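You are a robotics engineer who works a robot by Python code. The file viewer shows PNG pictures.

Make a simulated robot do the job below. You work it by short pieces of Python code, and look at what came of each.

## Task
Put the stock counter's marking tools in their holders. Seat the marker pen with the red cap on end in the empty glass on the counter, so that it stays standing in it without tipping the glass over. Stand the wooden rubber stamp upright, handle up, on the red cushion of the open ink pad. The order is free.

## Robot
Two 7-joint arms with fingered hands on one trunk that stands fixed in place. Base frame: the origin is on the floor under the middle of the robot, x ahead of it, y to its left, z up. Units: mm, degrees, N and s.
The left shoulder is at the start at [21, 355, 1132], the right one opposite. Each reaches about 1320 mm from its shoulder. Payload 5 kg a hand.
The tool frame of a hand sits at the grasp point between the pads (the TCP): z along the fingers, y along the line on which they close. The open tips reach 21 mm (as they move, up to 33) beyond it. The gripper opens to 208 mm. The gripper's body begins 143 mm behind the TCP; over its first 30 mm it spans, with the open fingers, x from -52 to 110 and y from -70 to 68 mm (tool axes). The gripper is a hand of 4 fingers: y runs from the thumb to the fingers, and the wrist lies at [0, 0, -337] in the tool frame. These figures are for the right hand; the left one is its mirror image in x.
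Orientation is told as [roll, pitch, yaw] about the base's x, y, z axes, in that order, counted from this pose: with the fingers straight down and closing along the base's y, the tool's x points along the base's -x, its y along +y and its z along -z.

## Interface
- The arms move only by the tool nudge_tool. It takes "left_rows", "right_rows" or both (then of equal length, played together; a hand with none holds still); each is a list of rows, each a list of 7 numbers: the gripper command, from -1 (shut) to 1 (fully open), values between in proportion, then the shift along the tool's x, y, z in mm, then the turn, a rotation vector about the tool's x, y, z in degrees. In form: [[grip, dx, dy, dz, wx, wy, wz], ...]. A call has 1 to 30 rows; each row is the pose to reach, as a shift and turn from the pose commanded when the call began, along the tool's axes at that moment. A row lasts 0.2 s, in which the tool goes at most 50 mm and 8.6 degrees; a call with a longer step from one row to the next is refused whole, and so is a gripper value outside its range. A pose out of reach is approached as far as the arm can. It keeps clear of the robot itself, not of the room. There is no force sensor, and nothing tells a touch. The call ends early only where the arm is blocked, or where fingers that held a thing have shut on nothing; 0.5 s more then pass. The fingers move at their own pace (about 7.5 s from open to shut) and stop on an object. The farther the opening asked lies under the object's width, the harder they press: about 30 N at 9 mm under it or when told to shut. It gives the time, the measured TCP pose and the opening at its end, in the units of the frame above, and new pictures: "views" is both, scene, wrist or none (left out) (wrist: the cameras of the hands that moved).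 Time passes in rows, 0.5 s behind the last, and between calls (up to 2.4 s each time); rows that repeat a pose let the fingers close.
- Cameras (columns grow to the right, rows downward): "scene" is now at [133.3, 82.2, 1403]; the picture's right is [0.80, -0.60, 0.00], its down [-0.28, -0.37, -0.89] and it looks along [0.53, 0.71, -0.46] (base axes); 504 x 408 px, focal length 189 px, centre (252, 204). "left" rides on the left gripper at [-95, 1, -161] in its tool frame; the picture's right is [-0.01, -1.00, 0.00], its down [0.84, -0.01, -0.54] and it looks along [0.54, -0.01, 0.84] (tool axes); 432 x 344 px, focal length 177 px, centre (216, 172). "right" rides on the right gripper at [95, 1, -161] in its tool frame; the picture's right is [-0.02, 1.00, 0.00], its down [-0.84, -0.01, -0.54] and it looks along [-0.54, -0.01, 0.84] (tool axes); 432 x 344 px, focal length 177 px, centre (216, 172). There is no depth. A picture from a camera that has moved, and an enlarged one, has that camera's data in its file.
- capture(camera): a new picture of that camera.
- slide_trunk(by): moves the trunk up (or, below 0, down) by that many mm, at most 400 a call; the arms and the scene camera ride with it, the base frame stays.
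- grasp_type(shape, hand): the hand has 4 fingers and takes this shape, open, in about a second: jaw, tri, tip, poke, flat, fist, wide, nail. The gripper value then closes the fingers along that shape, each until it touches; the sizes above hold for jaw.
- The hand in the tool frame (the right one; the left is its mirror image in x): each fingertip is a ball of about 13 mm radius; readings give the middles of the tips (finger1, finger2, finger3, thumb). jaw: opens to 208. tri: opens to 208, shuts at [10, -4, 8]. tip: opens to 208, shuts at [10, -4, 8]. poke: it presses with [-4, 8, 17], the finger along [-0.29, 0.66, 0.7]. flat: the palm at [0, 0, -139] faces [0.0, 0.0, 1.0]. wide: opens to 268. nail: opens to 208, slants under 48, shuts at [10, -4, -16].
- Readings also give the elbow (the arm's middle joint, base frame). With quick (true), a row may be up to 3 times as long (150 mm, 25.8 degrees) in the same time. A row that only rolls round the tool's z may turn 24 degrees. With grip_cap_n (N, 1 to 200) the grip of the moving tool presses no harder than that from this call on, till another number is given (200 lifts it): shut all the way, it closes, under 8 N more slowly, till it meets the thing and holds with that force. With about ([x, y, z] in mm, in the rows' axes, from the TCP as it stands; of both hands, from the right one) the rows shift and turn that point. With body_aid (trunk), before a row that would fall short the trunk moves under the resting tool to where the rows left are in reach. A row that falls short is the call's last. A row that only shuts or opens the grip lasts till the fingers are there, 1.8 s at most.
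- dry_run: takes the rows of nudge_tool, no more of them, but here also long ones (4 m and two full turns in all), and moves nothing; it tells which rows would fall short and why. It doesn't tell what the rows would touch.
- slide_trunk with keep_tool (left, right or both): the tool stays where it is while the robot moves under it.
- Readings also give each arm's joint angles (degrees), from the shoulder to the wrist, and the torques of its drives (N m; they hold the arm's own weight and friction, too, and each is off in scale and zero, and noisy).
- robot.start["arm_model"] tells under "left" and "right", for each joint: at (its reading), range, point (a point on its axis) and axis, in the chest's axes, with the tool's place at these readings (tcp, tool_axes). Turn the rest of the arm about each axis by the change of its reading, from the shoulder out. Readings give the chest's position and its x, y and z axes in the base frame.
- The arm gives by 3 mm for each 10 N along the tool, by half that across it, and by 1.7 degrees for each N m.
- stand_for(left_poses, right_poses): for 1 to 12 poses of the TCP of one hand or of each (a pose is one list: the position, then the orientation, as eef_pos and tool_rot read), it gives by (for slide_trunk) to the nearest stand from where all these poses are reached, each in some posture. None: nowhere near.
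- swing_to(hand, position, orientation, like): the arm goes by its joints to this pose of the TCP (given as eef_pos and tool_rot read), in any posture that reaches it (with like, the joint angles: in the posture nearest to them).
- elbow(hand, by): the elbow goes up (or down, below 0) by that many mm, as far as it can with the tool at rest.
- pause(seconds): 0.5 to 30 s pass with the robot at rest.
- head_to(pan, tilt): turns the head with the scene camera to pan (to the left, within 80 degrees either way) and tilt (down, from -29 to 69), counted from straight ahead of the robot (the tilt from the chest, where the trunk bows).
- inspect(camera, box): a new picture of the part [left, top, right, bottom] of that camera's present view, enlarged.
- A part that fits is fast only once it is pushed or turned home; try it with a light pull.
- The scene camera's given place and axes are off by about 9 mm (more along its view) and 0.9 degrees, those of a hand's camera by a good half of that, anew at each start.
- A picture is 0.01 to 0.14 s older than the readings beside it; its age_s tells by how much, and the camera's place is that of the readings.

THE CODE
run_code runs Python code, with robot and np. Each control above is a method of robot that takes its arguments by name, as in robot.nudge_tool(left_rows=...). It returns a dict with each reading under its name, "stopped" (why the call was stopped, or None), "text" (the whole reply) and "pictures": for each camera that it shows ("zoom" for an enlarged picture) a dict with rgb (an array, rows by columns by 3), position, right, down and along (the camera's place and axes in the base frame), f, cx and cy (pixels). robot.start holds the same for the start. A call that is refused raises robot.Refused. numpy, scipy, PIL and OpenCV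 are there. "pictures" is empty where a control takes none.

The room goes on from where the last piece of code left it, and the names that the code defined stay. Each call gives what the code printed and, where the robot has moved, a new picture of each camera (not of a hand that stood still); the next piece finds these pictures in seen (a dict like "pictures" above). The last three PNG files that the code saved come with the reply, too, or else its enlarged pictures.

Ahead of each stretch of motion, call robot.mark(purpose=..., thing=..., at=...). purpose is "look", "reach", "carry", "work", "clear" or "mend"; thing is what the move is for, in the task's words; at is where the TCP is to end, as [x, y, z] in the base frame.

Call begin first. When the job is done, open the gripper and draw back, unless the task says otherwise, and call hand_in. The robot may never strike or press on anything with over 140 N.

Request:
begin()

```text
The code runs in /workdir/runs/start0.
time_s: 0.0
left_eef_pos: [414.9, 878.0, 1124.4]
left_tool_rot: [0.0, -0.1, 42.6]
left_width: 207.6
left_shape: jaw
left_fingertips: [[-29.4, 117.0, 8.1], [29.6, 117.2, 7.5], [28.7, -116.4, 7.5], [-29.6, -117.6, 8.1]]
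left_joint angles: [18.7, 128.3, -20.2, 92.6, -54.0, 90.8, -57.7]
left_joint torques: [17.43, 49.59, 24.0, -13.97, 0.06, -0.21, -0.24]
left_elbow: [-44.5, 762.9, 1432.4]
right_eef_pos: [549.0, 157.1, 1143.4]
right_tool_rot: [0.1, 0.0, 42.6]
right_width: 208.0
right_shape: jaw
right_fingertips: [[29.2, 116.0, 9.2], [-28.9, 116.3, 8.5], [-28.9, -116.2, 9.7], [28.7, -116.3, 7.8]]
right_joint angles: [114.7, -3.3, -78.3, 76.8, -67.8, 104.6, 132.9]
right_joint torques: [53.46, 13.96, 27.1, -7.86, -0.65, -0.41, -0.61]
right_elbow: [478.6, -290.6, 1351.5]
trunk travel left (down, up): [-510.0, 111.0]
chest position: [2.1, 0.1, 1132.2]
chest axes: [[1.0, 0.0, -0.0039], [0.0, 1.0, 0.0], [0.0039, 0.0, 1.0]]
head pan, tilt: [53.2, 27.5]
at 0 s; pictures: scene, right, left
```

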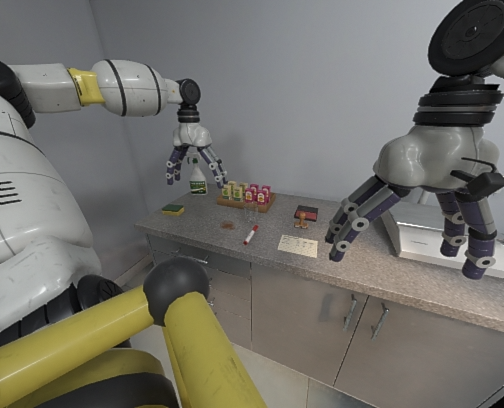

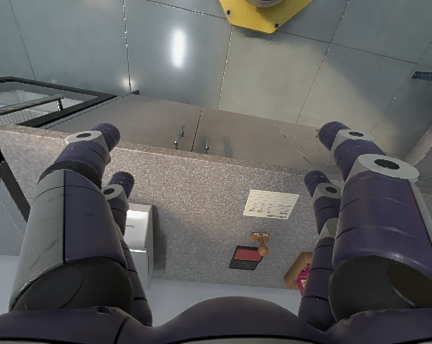

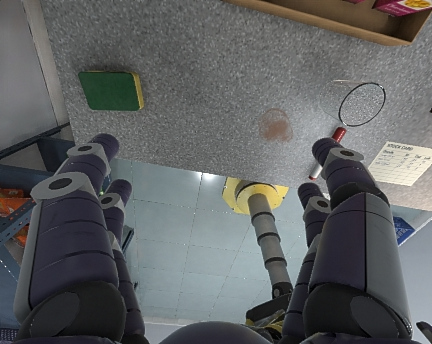

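```python
print(robot.start.keys())
for k,v in robot.start['pictures'].items():
    print(k,{a:b for a,b in v.items() if a!='rgb'})
print(robot.start['arm_model'])
z1=robot.inspect(camera='scene',box=[205,170,335,270])
z2=robot.inspect(camera='left',box=[290,60,432,200])
z3=robot.inspect(camera='right',box=[210,180,320,290])
print(z1['text'])
print({a:b for a,b in z1['pictures']['zoom'].items() if a!='rgb'}, z1['pictures']['zoom']['rgb'].shape)
```

```text
dict_keys(['stopped', 'text', 'time_s', 'left_eef_pos', 'left_tool_rot', 'left_width', 'left_shape', 'left_fingertips', 'left_joint angles', 'left_joint torques', 'left_elbow', 'right_eef_pos', 'right_tool_rot', 'right_width', 'right_shape', 'right_fingertips', 'right_joint angles', 'right_joint torques', 'right_elbow', 'trunk travel left (down, up)', 'chest position', 'chest axes', 'head pan, tilt', 'pictures', 'arm_model'])
scene {'position': array([ 133.3,   82.2, 1403. ]), 'right': array([ 0.8006, -0.5993,  0.    ]), 'down': array([-0.2764, -0.3693, -0.8873]), 'along': array([ 0.5317,  0.7103, -0.4613]), 'f': 189.0, 'cx': 252.0, 'cy': 204.0, 'age_s': 0.043}
right {'position': array([ 478.1,   93.5, 1305.7]), 'right': array([-0.6646,  0.7472,  0.001 ]), 'down': array([0.6293, 0.559 , 0.5399]), 'along': array([ 0.4029,  0.3594, -0.8417]), 'f': 176.8, 'cx': 216.0, 'cy': 172.0, 'age_s': 0.022}
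left {'position': array([ 481.9,  942.7, 1285.7]), 'right': array([ 0.687 , -0.7266, -0.0014]), 'down': array([-0.6119, -0.5795,  0.5383]), 'along': array([-0.392 , -0.3689, -0.8427]), 'f': 176.8, 'cx': 216.0, 'cy': 172.0, 'age_s': 0.024}
{'left': {'at': [18.73, 128.31, -20.24, 92.56, -53.96, 90.77, -57.75], 'range': [[-66.0, 170.0], [-23.0, 147.0], [-147.0, 147.0], [2.0, 144.0], [-164.0, 164.0], [-115.0, 115.0], [-172.0, 172.0]], 'point': [[20.0, 268.6, 0.0], [20.0, 355.3, 0.0], [-10.4, 475.3, 89.7], [-45.2, 763.2, 300.8], [97.1, 819.7, 325.4], [411.8, 877.0, 331.2], [412.0, 877.0, 276.2]], 'axis': [[0.0, -1.0, 0.0], [0.947, 0.0, 0.3211], [0.1991, -0.7847, -0.5871], [-0.0911, 0.5816, -0.8083], [-0.9836, -0.1792, -0.018], [-0.1792, 0.9838, 0.0003], [-0.0045, -0.0012, 1.0]], 'slides': [False, False, False, False, False, False, False], 'tcp': [413.3, 877.4, -6.0], 'tool_axes': [[-0.7364, -0.6766, -0.0041], [-0.6766, 0.7364, -0.0022], [0.0045, 0.0012, -1.0]]}, 'right': {'at': [114.73, -3.26, -78.3, 76.79, -67.76, 104.58, 132.92], 'range': [[-66.0, 170.0], [-23.0, 147.0], [-147.0, 147.0], [2.0, 144.0], [-164.0, 164.0], [-115.0, 115.0], [-172.0, 172.0]], 'point': [[20.0, -268.6, 0.0], [20.0, -355.3, 0.0], [158.7, -346.6, 63.8], [477.1, -290.0, 218.8], [522.5, -151.0, 270.5], [546.6, 157.6, 351.1], [546.8, 157.6, 296.1]], 'axis': [[0.0, -1.0, 0.0], [0.4183, 0.0, -0.9083], [0.9069, 0.0569, 0.4176], [-0.3991, -0.2024, 0.8943], [0.0755, 0.9648, 0.252], [-0.9969, 0.079, -0.0039], [0.0039, 0.0001, -1.0]], 'slides': [False, False, False, False, False, False, False], 'tcp': [547.9, 157.6, 13.9], 'tool_axes': [[-0.7366, -0.6763, -0.0029], [-0.6763, 0.7366, -0.0026], [0.0039, 0.0001, -1.0]]}}
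3.88 times; it has an f, cx and cy of its own
{'position': array([ 133.3,   82.2, 1403. ]), 'right': array([ 0.8006, -0.5993,  0.    ]), 'down': array([-0.2764, -0.3693, -0.8873]), 'along': array([ 0.5317,  0.7103, -0.4613]), 'f': 732.8, 'cx': 182.2, 'cy': 142.0, 'age_s': 0.043} (408, 504, 3)
at 0 s; pictures: 002_zoom.png, 003_zoom.png, 004_zoom.png
```

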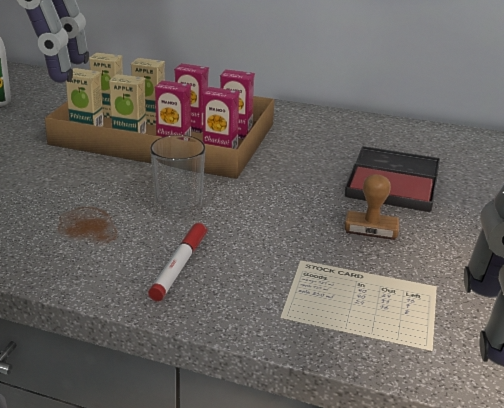

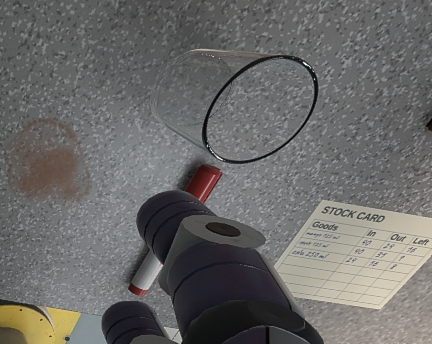

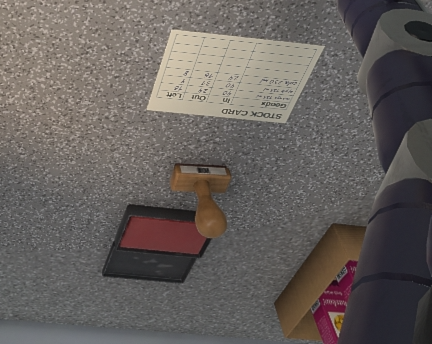

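```python
from PIL import Image, ImageDraw
from scipy.spatial.transform import Rotation as Rot
import cv2
def zoom(cam,box,name=None,s=2):
    r=robot.inspect(camera=cam,box=box); p=r['pictures']['zoom']
    if name: show(p,name,s)
    return p
def show(p,name,s=2,pts=None,grid=True):
    im=Image.fromarray(p['rgb']).resize((p['rgb'].shape[1]*s,p['rgb'].shape[0]*s),Image.LANCZOS)
    d=ImageDraw.Draw(im)
    if grid:
        for x in range(0,im.size[0]//s,50):
            d.line([(x*s,0),(x*s,8)],fill='yellow'); d.text((x*s+2,8),str(x),fill='yellow')
        for y in range(0,im.size[1]//s,50):
            d.line([(0,y*s),(8,y*s)],fill='yellow'); d.text((10,y*s),str(y),fill='yellow')
    if pts is not None:
        for P in pts:
            u,v=proj(p,P); u*=s; v*=s
            d.ellipse([u-1.5,v-1.5,u+1.5,v+1.5],fill='lime')
    im.save(name)
def ray(p,u,v):
    d=np.array(p['along'])+np.array(p['right'])*(u-p['cx'])/p['f']+np.array(p['down'])*(v-p['cy'])/p['f']
    return np.array(p['position'],float),d/np.linalg.norm(d)
def proj(p,P):
    q=np.array(P,float)-p['position']; z=q@p['along']
    return p['cx']+p['f']*(q@p['right'])/z, p['cy']+p['f']*(q@p['down'])/z
def onz(p,u,v,z):
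    o,d=ray(p,u,v); return o+d*(z-o[2])/d[2]
def tri(*obs):
    A=np.zeros((3,3));b=np.zeros(3); rs=[ray(*o) for o in obs]
    for o,d in rs:
        M=np.eye(3)-np.outer(d,d);A+=M;b+=M@o
    P=np.linalg.solve(A,b)
    return P,[np.linalg.norm(np.cross(P-o,d)) for o,d in rs]
np.set_printoptions(precision=1,suppress=True)
S1=zoom('scene',[230,195,285,255],'a.png')
S2=zoom('scene',[270,195,335,262],'b.png')
R1=zoom('right',[220,185,305,275],'c.png')
```

```text
at 0 s; pictures: a.png, b.png, c.png
```

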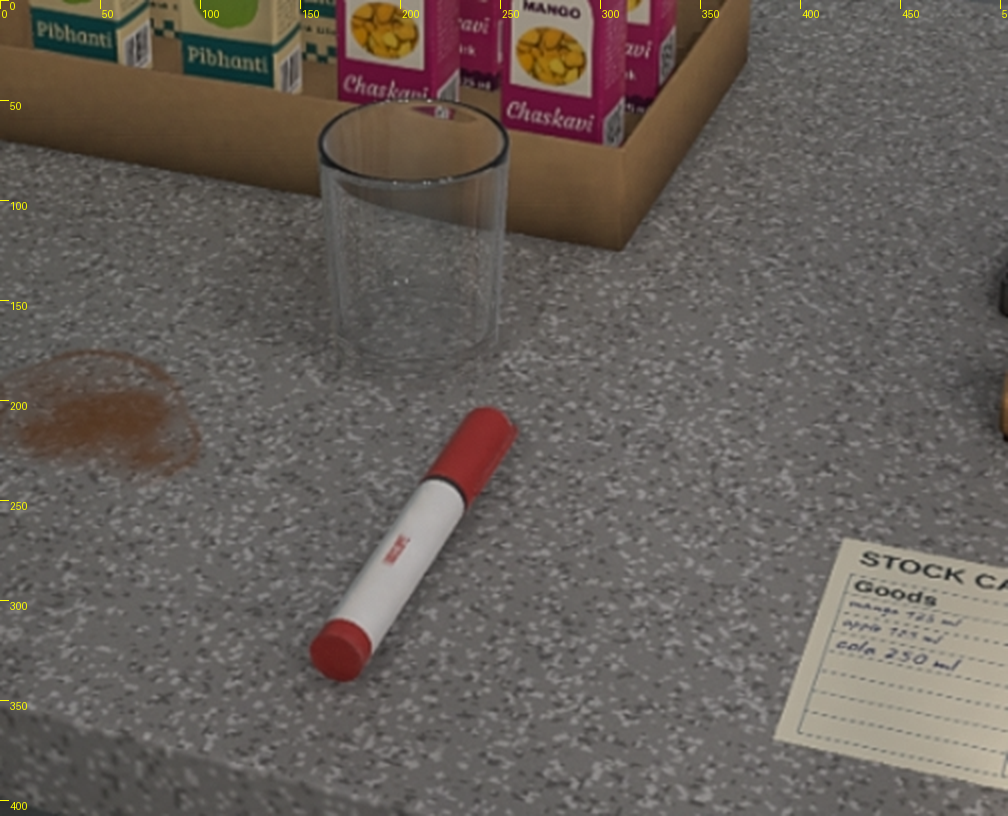

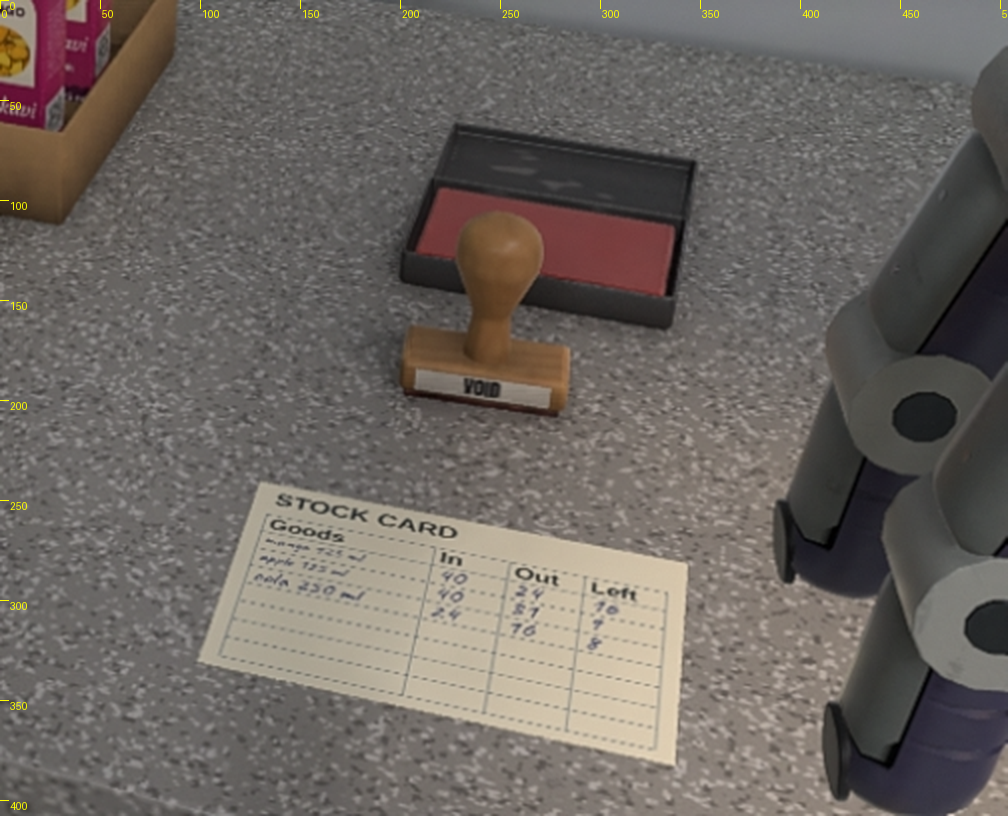

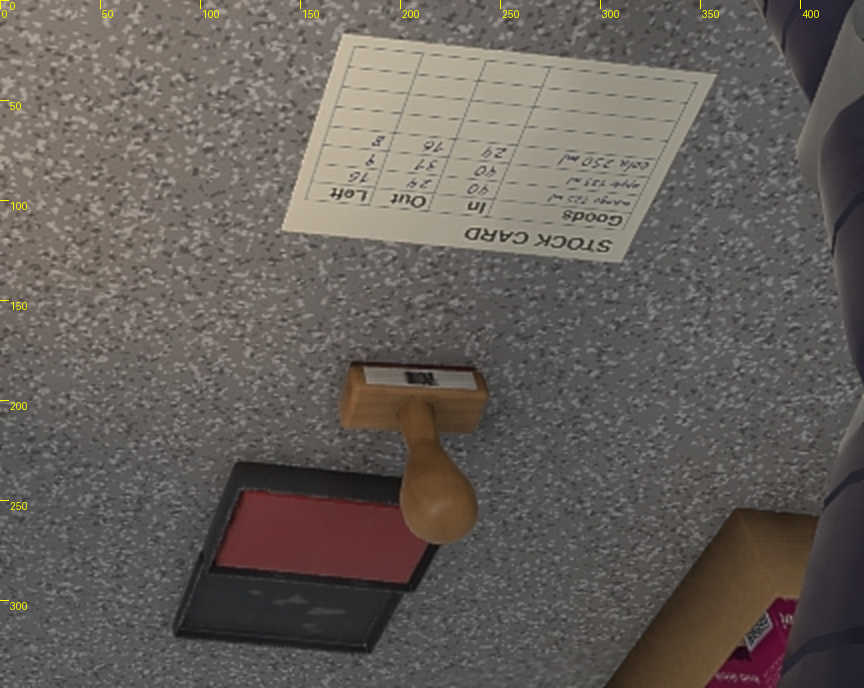

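```python
L1=zoom('left',[300,70,432,195],'a.png')
cs={'TL':((S2,130,241),(R1,311,131)),'TR':((S2,343.5,281.5),(R1,141,114.5)),'BR':((S2,337.5,382.5),(R1,171.5,17)),'BL':((S2,99,330),(R1,358,37))}
for k,o in cs.items(): print(k,tri(*o))
print('knob',tri((S2,250,127),(R1,219.5,252)))
print('cush FR',tri((S2,332,147),(R1,121.5,244.5)))
print('cush BR',tri((S2,337,113),(R1,107.5,283)))
print('cush BL',tri((S2,220,94),(R1,203,291)))
print('lid R',tri((S2,348,80.5),(R1,87,318)))
print('lid L',tri((S2,228,62),(R1,185,326)))
```

```text
TL (array([647.6, 547.4, 905.8]), [np.float64(7.552073245640607), np.float64(7.552073245640466)])
TR (array([727.2, 424.3, 909. ]), [np.float64(7.202408340967989), np.float64(7.20240834096783)])
BR (array([643.4, 368.3, 907.7]), [np.float64(7.408608739259247), np.float64(7.408608739259292)])
BL (array([563.4, 491.8, 904.3]), [np.float64(6.946139058650204), np.float64(6.946139058650197)])
knob (array([754.3, 535.4, 969. ]), [np.float64(7.467172798160601), np.float64(7.467172798160742)])
cush FR (array([847.8, 523.8, 921.5]), [np.float64(6.764736317666364), np.float64(6.76473631766625)])
cush BR (array([898.2, 555.8, 921.6]), [np.float64(8.062909796291933), np.float64(8.062909796292182)])
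cush BL (array([847.4, 638.2, 919.9]), [np.float64(8.036310659038001), np.float64(8.03631065903809)])
lid R (array([960.4, 588.8, 917.9]), [np.float64(8.168768291014828), np.float64(8.168768291014905)])
lid L (array([905.7, 678.7, 915.9]), [np.float64(8.254881343020402), np.float64(8.254881343020564)])
at 0 s; pictures: a.png
```

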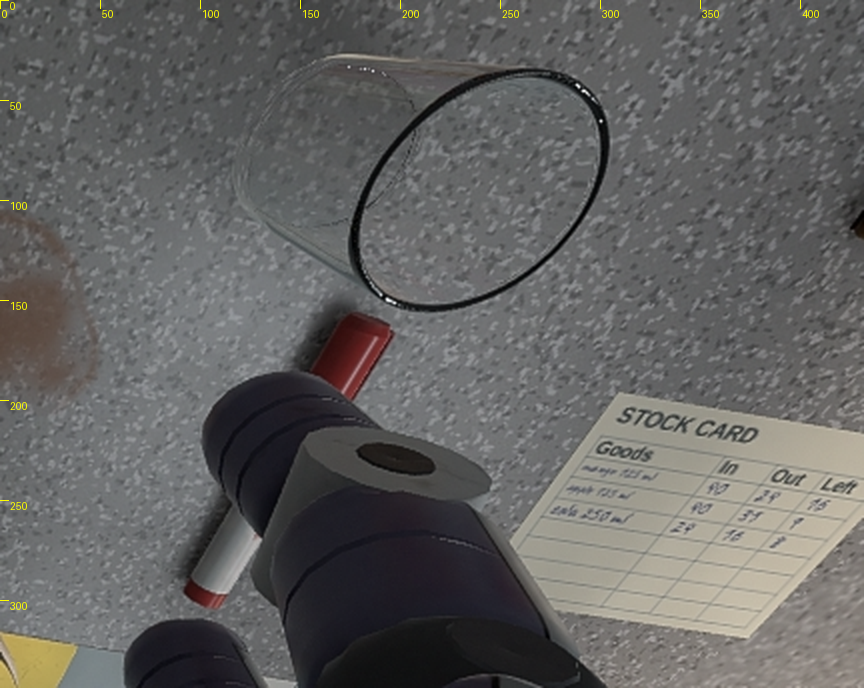

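```python
print('TL',tri((L1,309,196),(R1,311,131)),tri((L1,309,196),(S2,130,241)))
print('BR',tri((L1,374,319),(R1,171.5,17)),tri((L1,374,319),(S2,337.5,382.5)))
print('cap end',tri((L1,184,161),(S1,244,216)))
print('tail end',tri((L1,101,298),(S1,169,328)))
print('rim',tri((L1,239,95),(S1,207,70)))
for z in (895,900,905,910):
    print(z,[onz(R1,*cs[k][1][1:],z) for k in cs],onz(L1,309,196,z),onz(L1,374,319,z))
LF=zoom('left',[270,120,400,240],'a.png')
LF2=zoom('left',[40,110,170,230],'b.png')
SF=zoom('scene',[155,125,240,200],'c.png')
```

```text
TL (array([642.1, 550.3, 910.1]), [np.float64(7.329229392715742), np.float64(7.3292293927154)]) (array([640.8, 541.4, 900.8]), [np.float64(2.862005368740877), np.float64(2.862005368741032)])
BR (array([637.3, 372.2, 912.1]), [np.float64(7.0137929145931155), np.float64(7.013792914593053)]) (array([635.8, 361.4, 904.7]), [np.float64(3.202193699263773), np.float64(3.2021936992636926)])
cap end (array([581.2, 651.7, 906.3]), [np.float64(3.1119544550155123), np.float64(3.11195445501545)])
tail end (array([467.8, 582.6, 910.1]), [np.float64(5.553937893681809), np.float64(5.553937893681769)])
rim (array([603.7, 723.6, 980.6]), [np.float64(2.995204710474103), np.float64(2.995204710474236)])
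895 [array([656.6, 571.1, 895. ]), array([741.1, 445.5, 895. ]), array([652.1, 386.3, 895. ]), array([568.1, 511. , 895. ])] [640.3 537.7 895. ] [636.5 350.4 895. ]
900 [array([654.5, 565.3, 900. ]), array([737.9, 441.2, 900. ]), array([650. , 382.7, 900. ]), array([567. , 505.9, 900. ])] [638.3 542.9 900. ] [634.5 358.  900. ]
905 [array([652.3, 559.5, 905. ]), array([734.7, 436.9, 905. ]), array([647.9, 379.1, 905. ]), array([565.9, 500.8, 905. ])] [636.3 548.1 905. ] [632.5 365.5 905. ]
910 [array([650.1, 553.7, 910. ]), array([731.5, 432.6, 910. ]), array([645.8, 375.6, 910. ]), array([564.8, 495.7, 910. ])] [634.2 553.3 910. ] [630.6 373.1 910. ]
at 0 s; pictures: a.png, b.png, c.png
```

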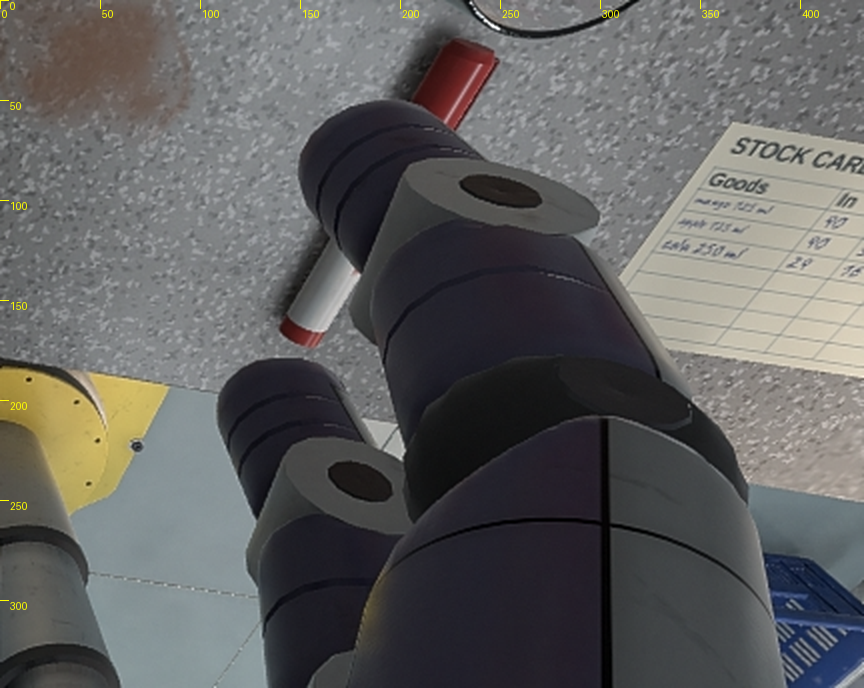

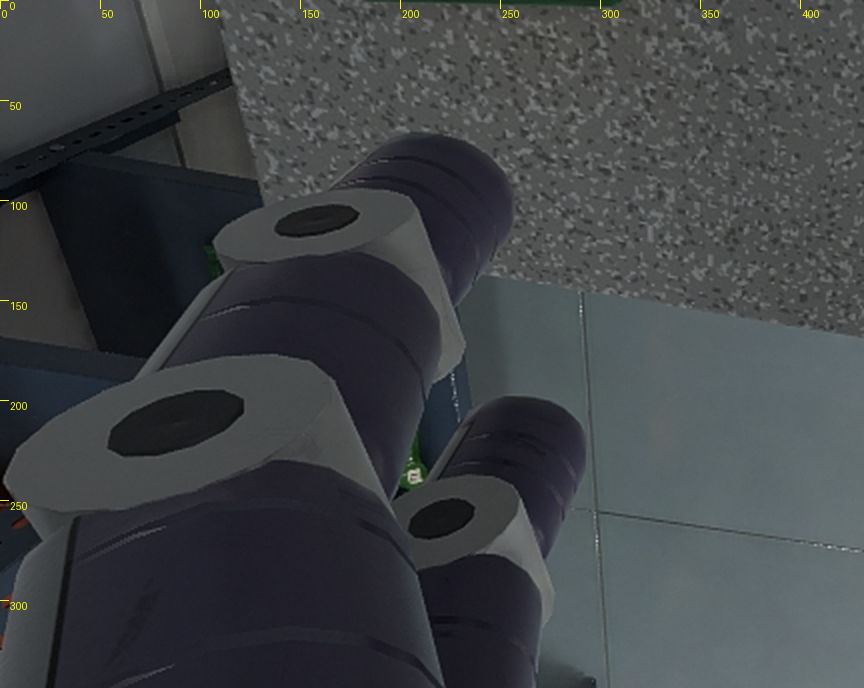

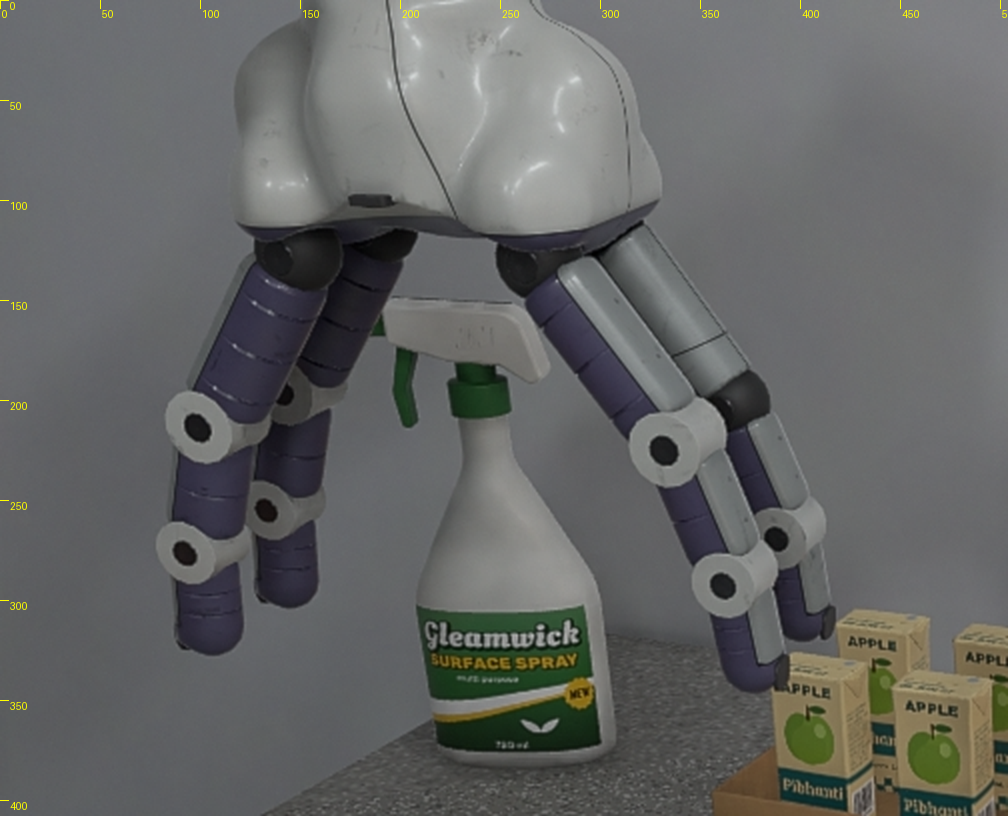

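```python
R0=np.diag([-1.,1,-1])
def rmat(rpy): return Rot.from_euler('xyz',rpy,degrees=True).as_matrix()@R0
def rpy(R): return Rot.from_matrix(R@R0).as_euler('xyz',degrees=True)
st=robot.start
def pose(st,h): return np.array(st[h+'_eef_pos'],float),rmat(st[h+'_tool_rot'])
def tipsW(st,h):
    p,R=pose(st,h); return [p+R@np.array(t) for t in st[h+'_fingertips']]
def ballpts(p,C,r=13,n=36):
    d=C-p['position']; D=np.linalg.norm(d); d=d/D
    a=np.cross(d,[0.1,0.2,1]);a/=np.linalg.norm(a);b=np.cross(d,a)
    c=C-d*r*r/D; rr=r*np.sqrt(1-r*r/D/D)
    return [c+rr*(a*np.cos(t)+b*np.sin(t)) for t in np.linspace(0,2*np.pi,n,endpoint=False)]
for p,n in ((LF,'a.png'),(LF2,'b.png'),(SF,'c.png')):
    show(p,n,2,sum([ballpts(p,C) for C in tipsW(st,'left')],[]))
```

```text
at 0 s; pictures: a.png, b.png, c.png
```

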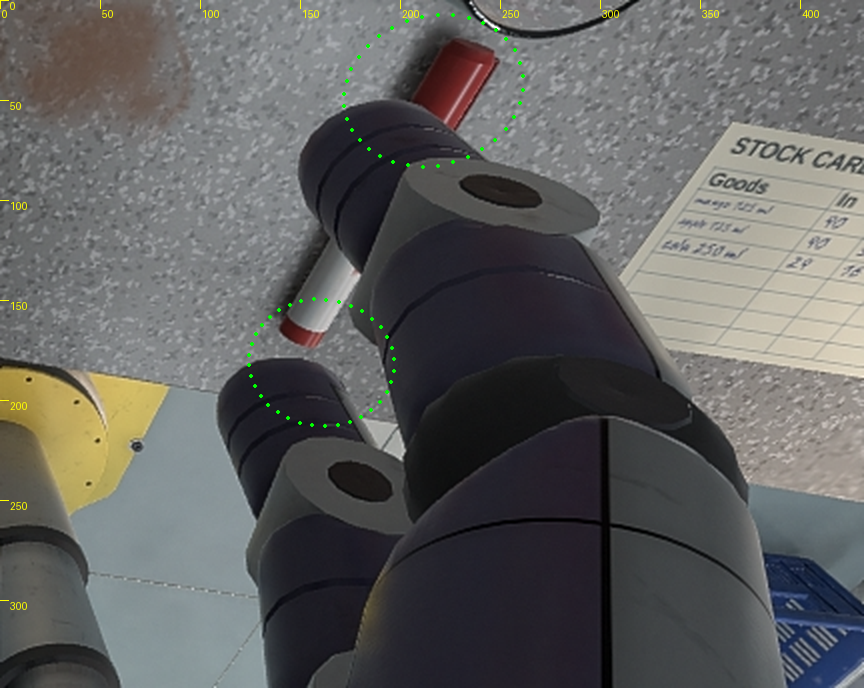

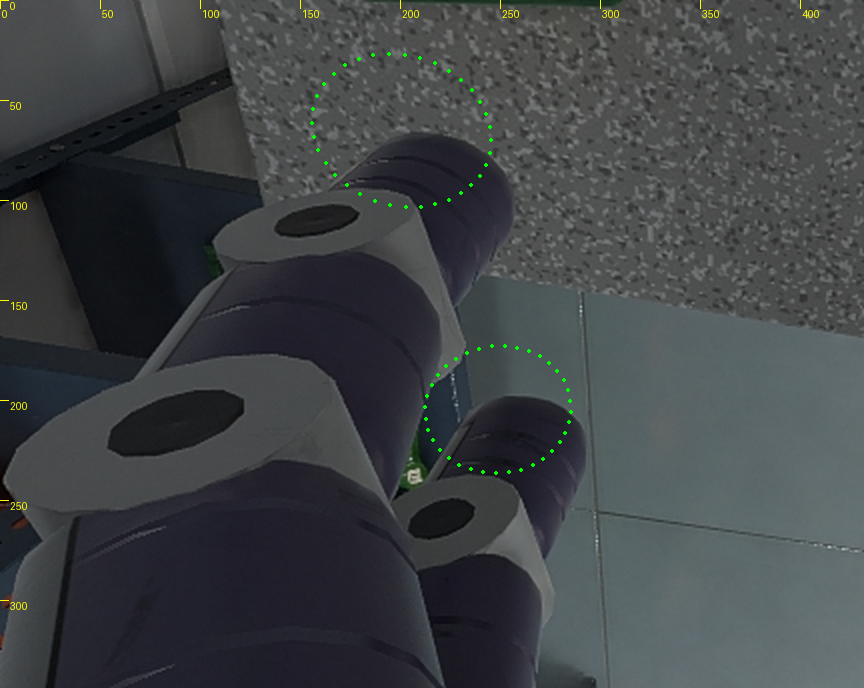

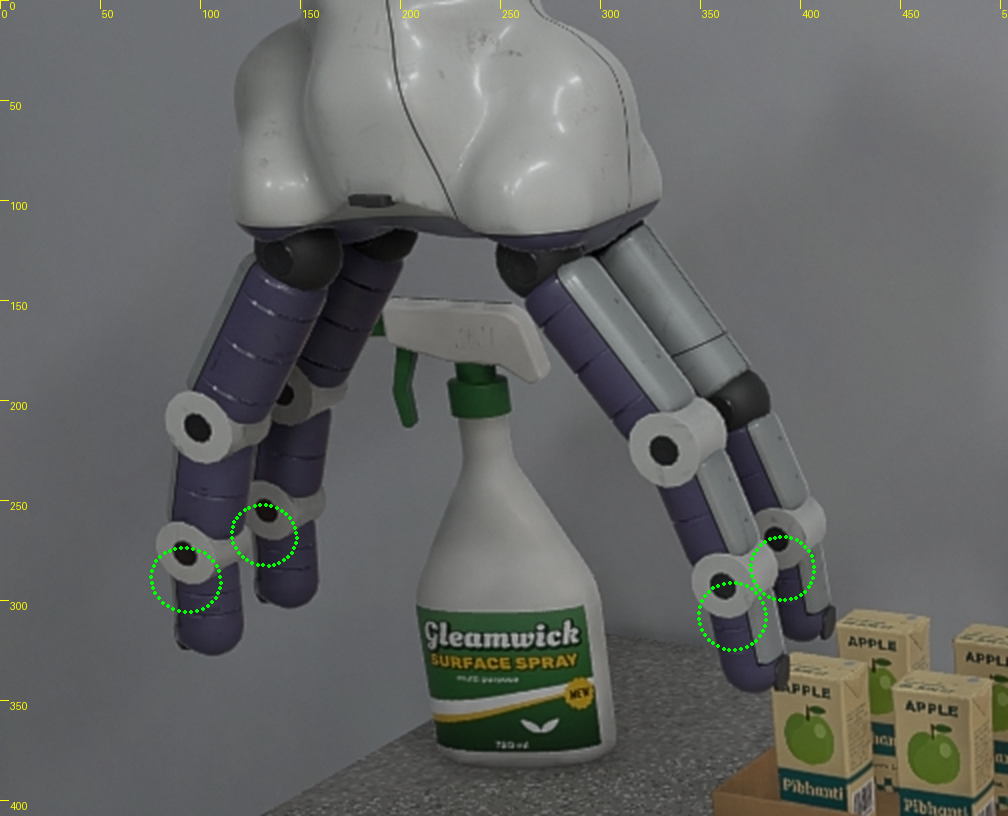

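```python
RF=zoom('right',[270,105,400,215])
RF2=zoom('right',[50,105,180,215])
SF2=zoom('scene',[315,200,415,280])
SF3=zoom('scene',[415,215,504,290])
for p,n in ((RF,'a.png'),(RF2,'b.png')):
    show(p,n,2,sum([ballpts(p,C) for C in tipsW(st,'right')],[]))
for p,n in ((SF2,'t1.png'),(SF3,'t2.png')):
    show(p,n,2,sum([ballpts(p,C) for C in tipsW(st,'right')],[]))
im=Image.new('RGB',(1008,1632));im.paste(Image.open('t1.png'),(0,0));im.paste(Image.open('t2.png'),(0,816))
import os; os.remove('t1.png');os.remove('t2.png')
im.save('c.png')
```

```text
at 0 s; pictures: a.png, b.png, c.png
```

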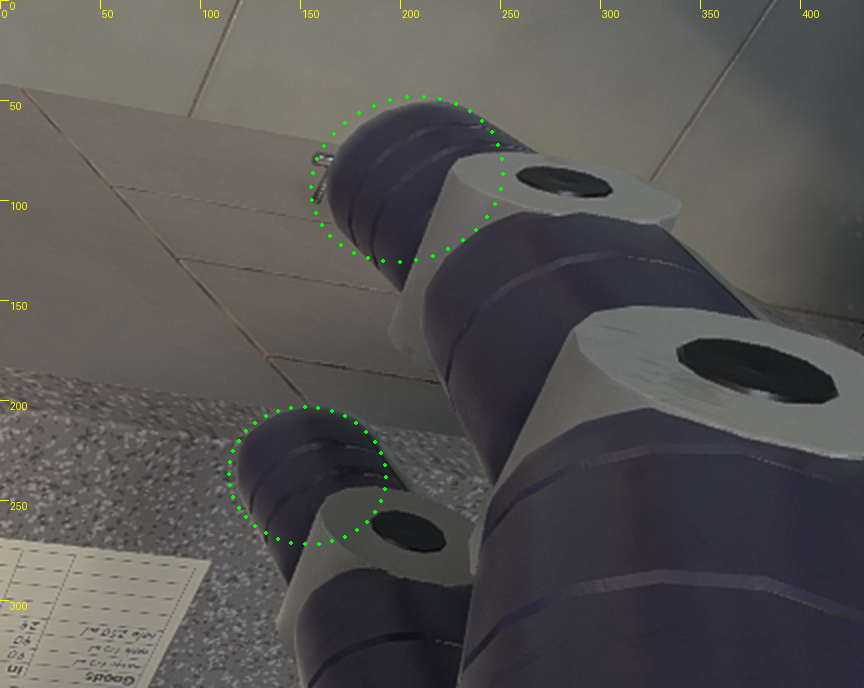

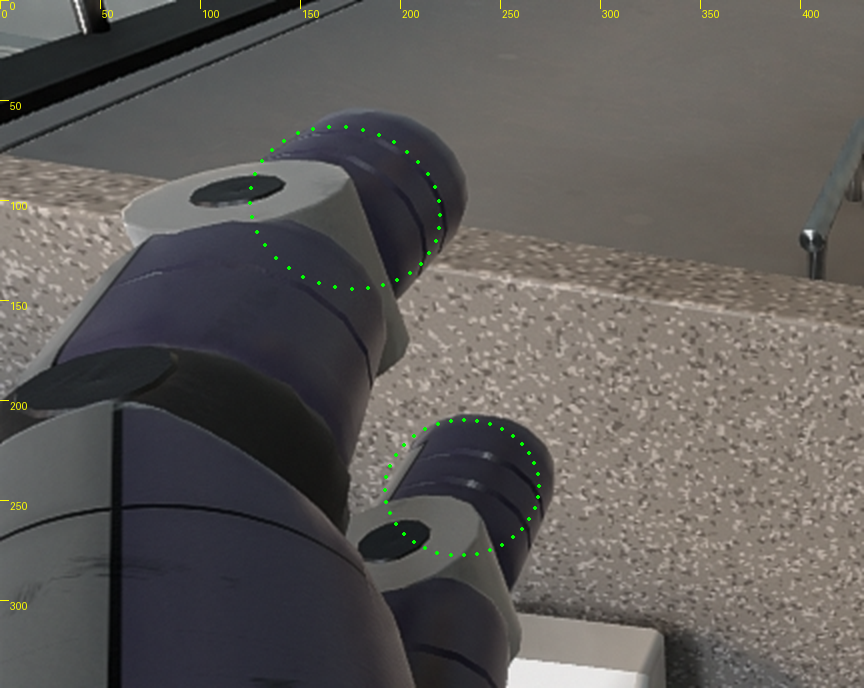

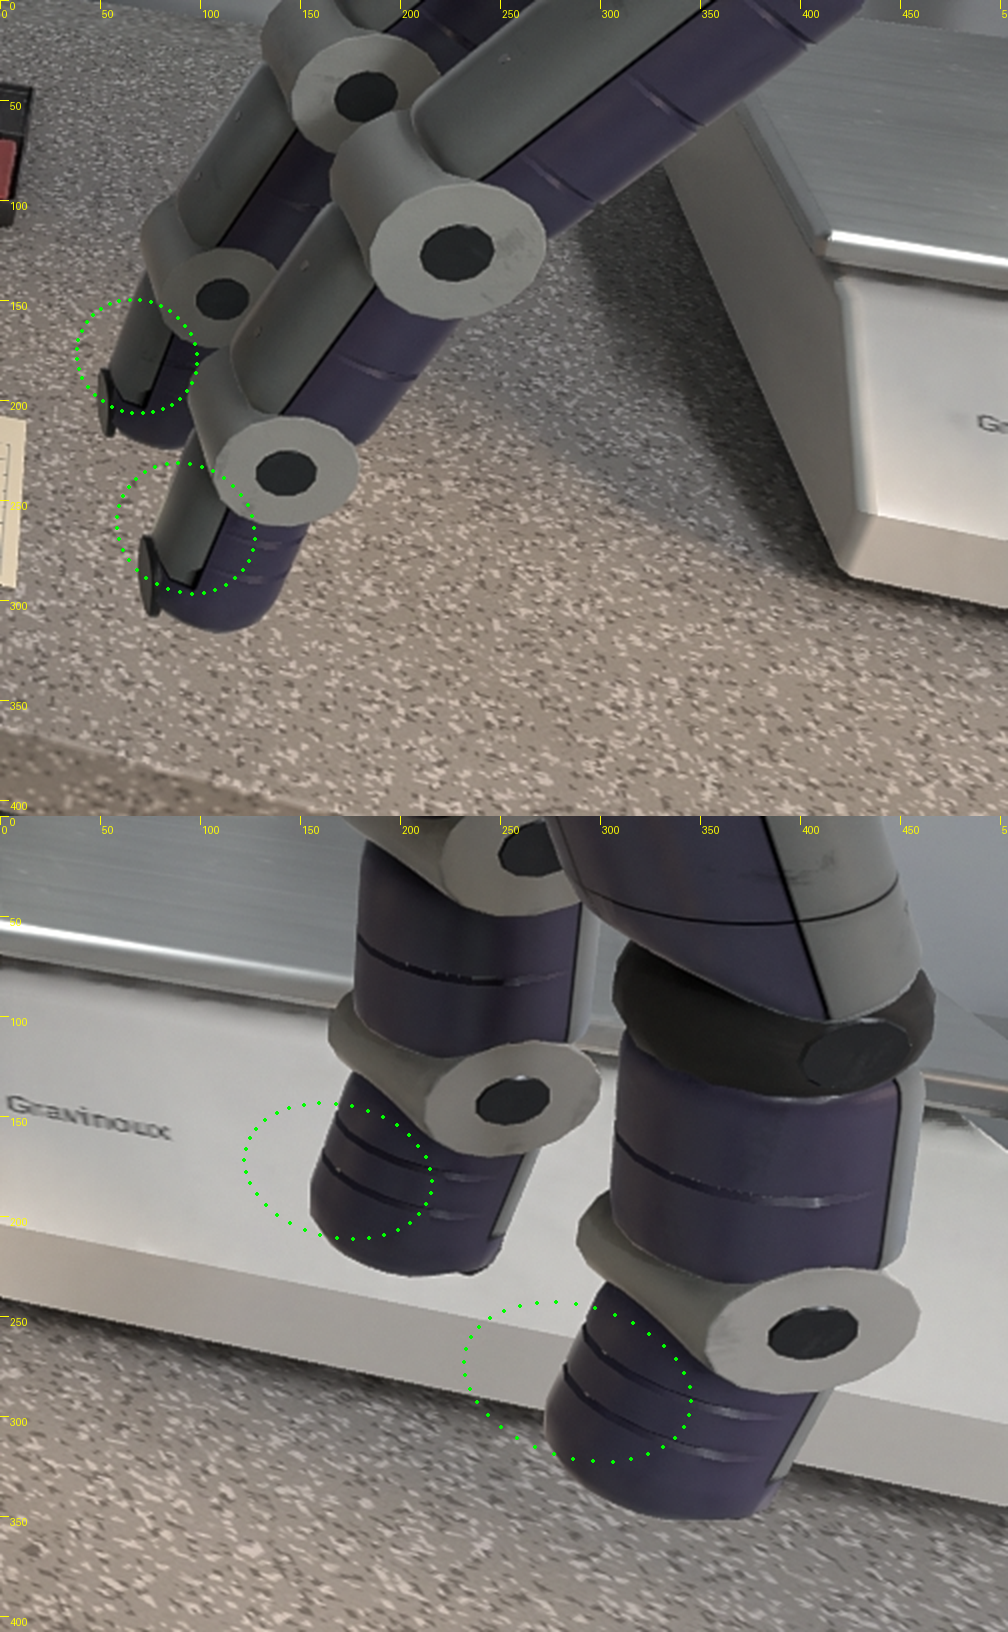

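```python
from scipy.optimize import least_squares
for p in (S1,S2,SF,SF2,SF3): p['cam']='scene'
for p in (L1,LF,LF2): p['cam']='left'
for p in (R1,RF,RF2): p['cam']='right'
CAL={'scene':np.zeros(6),'left':np.zeros(6),'right':np.zeros(6)}
def cor(p,cal=None):
    c=(cal or CAL)[p['cam']]
    M=np.array([p['right'],p['down'],p['along']]).T
    M2=M@Rot.from_rotvec(c[3:],degrees=True).as_matrix()
    q=dict(p);q['position']=p['position']+M@c[:3];q['right'],q['down'],q['along']=M2.T
    return q
def zoom(cam,box,name=None,s=2):
    r=robot.inspect(camera=cam,box=[int(round(b)) for b in box]); p=r['pictures']['zoom']; p['cam']=cam
    if name: show(p,name,s)
    return p
nomR=np.array([[29,117,8],[-29,117,8],[-29,-117,8],[29,-117,8.]]);nomL=nomR*[-1,1,1]
pl,Rl=pose(st,'left');pr,Rr=pose(st,'right')
TL=[pl+Rl@t for t in nomL];TR=[pr+Rr@t for t in (nomR+np.array(st['right_fingertips']))/2]
known=[(LF,387,176,TL[3]),(LF,289,421,TL[2]),(LF2,425,209,TL[0]),(LF2,515,459,TL[1]),
(SF,211,623,TL[1]),(SF,288,578,TL[0]),(SF,753,659,TL[2]),(SF,803,610,TL[3]),
(RF,421,182,TR[0]),(RF,312,474,TR[1]),(RF2,373,190,TR[3]),(RF2,479,481,TR[2]),
(SF2,165,392,TR[1]),(SF2,216,567,TR[0]),(SF3,404,392,TR[2]),(SF3,661,622,TR[3])]
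known=[(p,u/2,v/2,P) for p,u,v,P in known]
ties=[(list(cs['TL'])+[(L1,309,196)],True),(list(cs['TR']),True),(list(cs['BR'])+[(L1,374,319)],True),(list(cs['BL']),True),
([(S2,250,127),(R1,219.5,252)],False),([(S2,348,80.5),(R1,87,318)],False),([(S2,228,62),(R1,185,326)],False),([(S2,337,113),(R1,107.5,283)],False)]
def resid(x):
    cal={'scene':x[:6],'left':x[6:12],'right':x[12:18]};zt=x[18];r=[]
    r+=list(x[:6]/[7,7,10,.7,.7,.7])+list(x[6:12]/[4,4,6,.45,.45,.45])+list(x[12:18]/[4,4,6,.45,.45,.45])
    for p,u,v,P in known:
        o,d=ray(cor(p,cal),u,v); r+=list(np.cross(P-o,d)/0.9)
    for obs,flat in ties:
        ob=[(cor(p,cal),u,v) for p,u,v in obs];P,_=tri(*ob)
        if flat: r.append((P[2]-zt)/0.4)
        for o_ in ob:
            o,d=ray(*o_); r+=list(np.cross(P-o,d)/0.6)
    return np.array(r)
sol=least_squares(resid,np.r_[np.zeros(18),900]);x=sol.x
np.set_printoptions(precision=2)
print(x,sol.cost,np.sqrt(np.diag(np.linalg.inv(sol.jac.T@sol.jac))))
CAL={'scene':x[:6],'left':x[6:12],'right':x[12:18]};ZT=x[18]
def T(*obs): 
    P,e=tri(*[(cor(p),u,v) for p,u,v in obs]);return P,np.array(e)
for obs,f in ties: print(T(*obs))
print('cap end',T((L1,184,161),(S1,244,216)))
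print('tail end',T((L1,101,298),(S1,169,328)))
print('rim',T((L1,239,95),(S1,207,70)))
```

```text
[  0.33   0.12   2.36   1.1   -0.6    0.14   0.71 -11.49  -8.16   0.25
   0.23  -0.25  -5.62   1.48  -2.03  -0.02   0.69  -0.32 907.49] 14.199002874688698 [1.41 1.86 0.74 0.16 0.1  0.11 0.9  1.11 0.85 0.28 0.14 0.16 1.06 0.78
 0.8  0.16 0.17 0.13 1.25]
(array([649.76, 561.43, 907.72]), array([0.05, 0.01, 0.04]))
(array([733.45, 438.93, 907.56]), array([0.31, 0.31]))
(array([647.21, 379.88, 907.34]), array([0.13, 0.08, 0.06]))
(array([563.94, 502.6 , 907.32]), array([0.42, 0.42]))
(array([762.64, 554.49, 967.73]), array([0.45, 0.45]))
(array([978.5 , 615.87, 912.82]), array([0., 0.]))
(array([917.87, 704.72, 914.3 ]), array([0.13, 0.13]))
(array([912.91, 579.78, 917.43]), array([0.17, 0.17]))
cap end (array([589.01, 671.42, 915.58]), array([0.76, 0.76]))
tail end (array([477.49, 601.38, 915.85]), array([0.14, 0.14]))
rim (array([609.84, 743.33, 991.84]), array([0.22, 0.22]))
at 0 s; pictures: none, as the robot has not moved
```

```python
def circ(c,r,n=48): return [np.array(c)+[r*np.cos(t),r*np.sin(t),0] for t in np.linspace(0,2*np.pi,n,endpoint=False)]
def cylpts(A,B,r,n=24):
    d=(B-A)/np.linalg.norm(B-A);a=np.cross(d,[0.01,0.02,1]);a/=np.linalg.norm(a);b=np.cross(d,a)
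    return [E+r*(a*np.cos(t)+b*np.sin(t)) for E in (A,B) for t in np.linspace(0,2*np.pi,n,endpoint=False)]
G=np.array([609.8,743.3,991.8]);PA=np.array([477.5,601.4,916.3]);PB=np.array([589,671.4,916.3])
pts=circ(G,37)+circ([G[0],G[1],ZT],34)+cylpts(PA,PB,9)
show(cor(S1),'a.png',2,pts);show(cor(L1),'b.png',2,pts)
S3=zoom('scene',[288,200,324,234],'c.png')
for nm,(u,v) in {'cush BL':(220,94),'cush BR':(337,113),'cush FR':(332,147)}.items(): print(nm,onz(cor(S2),u,v,917.5))
for nm,(u,v) in {'cush BL':(203,291),'cush BR':(107.5,283),'cush FR':(121.5,244.5)}.items(): print(nm,onz(cor(R1),u,v,917.5))
print('box FR bottom',T((S2,335,163.5),(R1,118,231)),'FL',onz(cor(S2),201,140,ZT))
print('stamp FL FR bottom',T((S2,203,198),(R1,240,184)),T((S2,279,208),(R1,176,180.5)))
```

```text
cush BL [859.06 662.81 917.5 ]
cush BR [912.51 579.47 917.5 ]
cush FR [862.16 546.81 917.5 ]
cush BL [858.35 663.1  917.5 ]
cush BR [913.03 579.96 917.5 ]
cush FR [859.22 544.33 917.5 ]
box FR bottom (array([855.65, 537.39, 908.48]), array([0.36, 0.36])) FL [799.31 629.35 907.49]
stamp FL FR bottom (array([731.56, 566.11, 910.77]), array([0.71, 0.71])) (array([769.54, 523.7 , 907.97]), array([0.21, 0.21]))
at 0 s; pictures: a.png, b.png, c.png
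```

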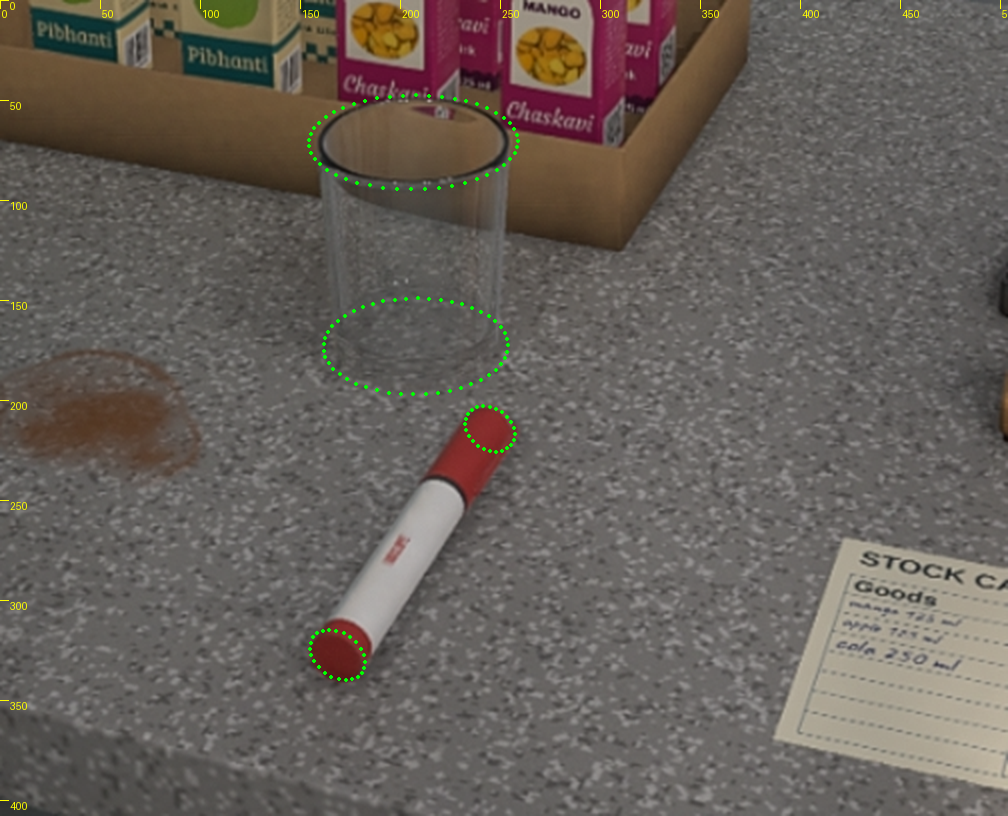

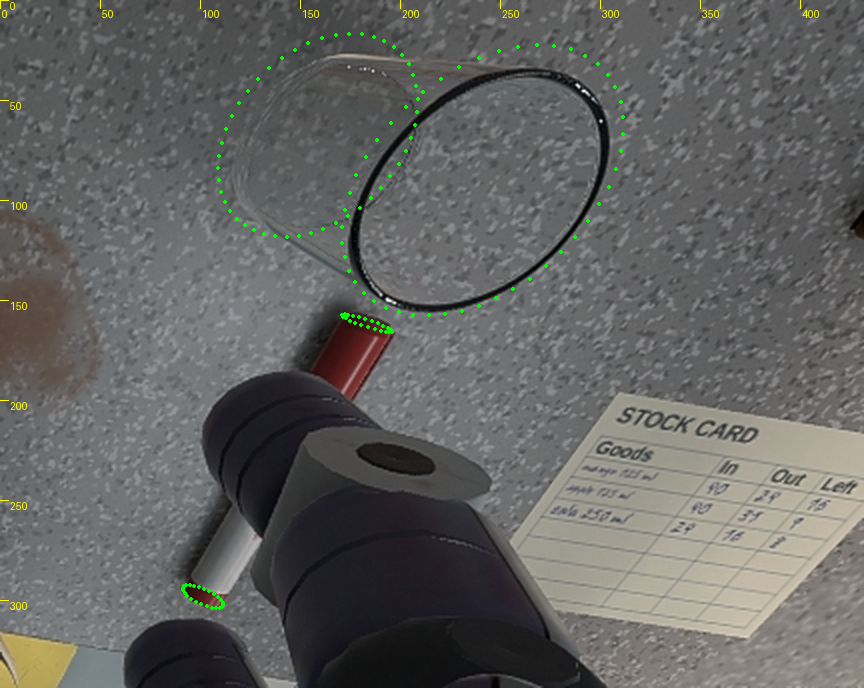

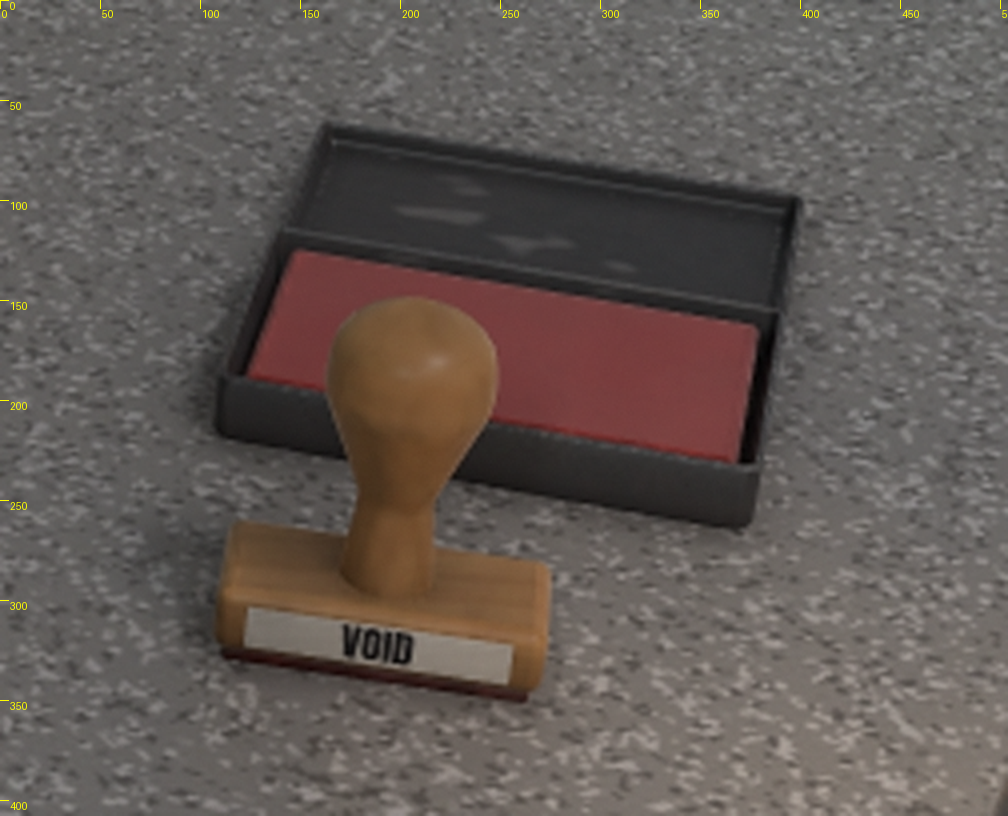

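```python
from scipy.spatial.transform import Slerp
from scipy.interpolate import CubicSpline
CMD={'left':pose(st,'left'),'right':pose(st,'right')}
CMD['left']=(CMD['left'][0],rmat([0,0,42.6]));CMD['right']=(CMD['right'][0],rmat([0,0,42.6]))
def gv(w): return float(np.clip(-1+2*w/208,-1,1))
def torows(h,poses,ws):
    p0,Ra=CMD[h]; ws=np.broadcast_to(ws,(len(poses),))
    return [[gv(w)]+[float(a) for a in Ra.T@(p-p0)]+[float(a) for a in Rot.from_matrix(Ra.T@R).as_rotvec(degrees=True)] for (p,R),w in zip(poses,ws)]
def ease(n,k=1.0):
    t=np.arange(1,n+1)/n; return k*(t*t*(3-2*t))+(1-k)*t
def bez(P,s):
    P=[np.array(a,float) for a in P]
    while len(P)>1: P=[a*(1-s)+b*s for a,b in zip(P[:-1],P[1:])]
    return P[0]
def path(frm,ctrl,R1_,n,k=1.0):
    sl=Slerp([0,1],Rot.from_matrix([frm[1],R1_]))
    return [(bez([frm[0]]+list(ctrl),s),sl(min(s,1)).as_matrix()) for s in ease(n,k)]
def rep(r,h):
    print('stopped',r['stopped'],'t',r['time_s'])
    for k in ('eef_pos','tool_rot','width','fingertips','joint angles','joint torques','elbow'): print(' ',k,r[h+'_'+k])
    print('  cmd',CMD[h][0],rpy(CMD[h][1]),'chest',r['chest position'])
def go(h,poses,ws,**kw):
    global last
    r=robot.nudge_tool(**{h+'_rows':torows(h,poses,ws)},**kw); last=r
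    CMD[h]=poses[-1] if r['stopped'] is None else pose(r,h)
    rep(r,h)
    if r['stopped']: print(r['text'])
    return r
def dry(h,poses):
    r=robot.dry_run(**{h+'_rows':torows(h,poses,60)}); print(r['text']); return r
K=np.array([762.6,554.5,967.7])
dry('right',[(K+[0,0,70],rmat([0,0,42.6])),(K,rmat([0,0,42.6])),(K+[0,0,50],rmat([0,0,42.6])),(np.array([859,604,1020.]),rmat([0,0,33])),(np.array([859,604,980.]),rmat([0,0,33]))])
def pitched(yaw,a): return Rot.from_euler('z',yaw,degrees=True).as_matrix()@Rot.from_euler('y',-a,degrees=True).as_matrix()@R0
for yaw in (32,10,-10):
  for a in (72,90):
    print(yaw,a,pitched(yaw,a)[:,2])
    dry('left',[(np.array([556,650,1000.]),rmat([0,0,32])),(np.array([556,650,905.]),rmat([0,0,32])),(np.array([556,650,1020.]),rmat([0,0,32])),(np.array([608,741,1120.]),pitched(yaw,a)),(np.array([608,741,1005.]),pitched(yaw,a))])
```

```text
right hand would fall short: row 1, 2, 3, 4, 5 (row 1: the arm would meet the robot's body; short by 366.0 mm and 0.0 degrees; no clear posture reaches the last pose from here; with body_aid the robot looks for a place from which the rows are in reach)
right fingertips at the last pose, as now bent (base frame): [[772.0, 686.0, 972.0], [821.0, 717.0, 972.0], [947.0, 523.0, 972.0], [899.0, 490.0, 973.0]]
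32 72 [ 0.81  0.5  -0.31]
left hand would fall short: row 5 (row 5: joint 4, 5 at its end (1 is at the shoulder); short by 7.0 mm and 0.0 degrees; another posture of the arm reaches the last pose; with body_aid the robot looks for a place from which the rows are in reach)
left fingertips at the last pose, as now bent (base frame): [[559.0, 848.0, 1030.0], [544.0, 839.0, 975.0], [668.0, 640.0, 975.0], [683.0, 650.0, 1030.0]]
32 90 [ 0.85  0.53 -0.  ]
left hand would fall short: row 4, 5 (row 4: joint 4 at its end (1 is at the shoulder); short by 33.0 mm and 21.0 degrees; another posture of the arm reaches the last pose; with body_aid the robot looks for a place from which the rows are in reach)
left fingertips at the last pose, as now bent (base frame): [[552.0, 844.0, 1034.0], [552.0, 844.0, 976.0], [676.0, 645.0, 976.0], [676.0, 645.0, 1034.0]]
10 72 [ 0.94  0.17 -0.31]
every row is in reach
left fingertips at the last pose, as now bent (base frame): [[603.0, 858.0, 1030.0], [586.0, 855.0, 975.0], [626.0, 625.0, 975.0], [644.0, 628.0, 1030.0]]
10 90 [ 0.98  0.17 -0.  ]
every row is in reach
left fingertips at the last pose, as now bent (base frame): [[595.0, 857.0, 1034.0], [595.0, 857.0, 976.0], [636.0, 627.0, 976.0], [636.0, 626.0, 1034.0]]
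-10 72 [ 0.94 -0.17 -0.31]
every row is in reach
left fingertips at the last pose, as now bent (base frame): [[644.0, 853.0, 1030.0], [626.0, 856.0, 975.0], [586.0, 625.0, 975.0], [603.0, 622.0, 1030.0]]
-10 90 [ 0.98 -0.17 -0.  ]
every row is in reach
left fingertips at the last pose, as now bent (base frame): [[636.0, 854.0, 1034.0], [636.0, 854.0, 976.0], [595.0, 624.0, 976.0], [595.0, 624.0, 1034.0]]
at 0 s; pictures: scene
```

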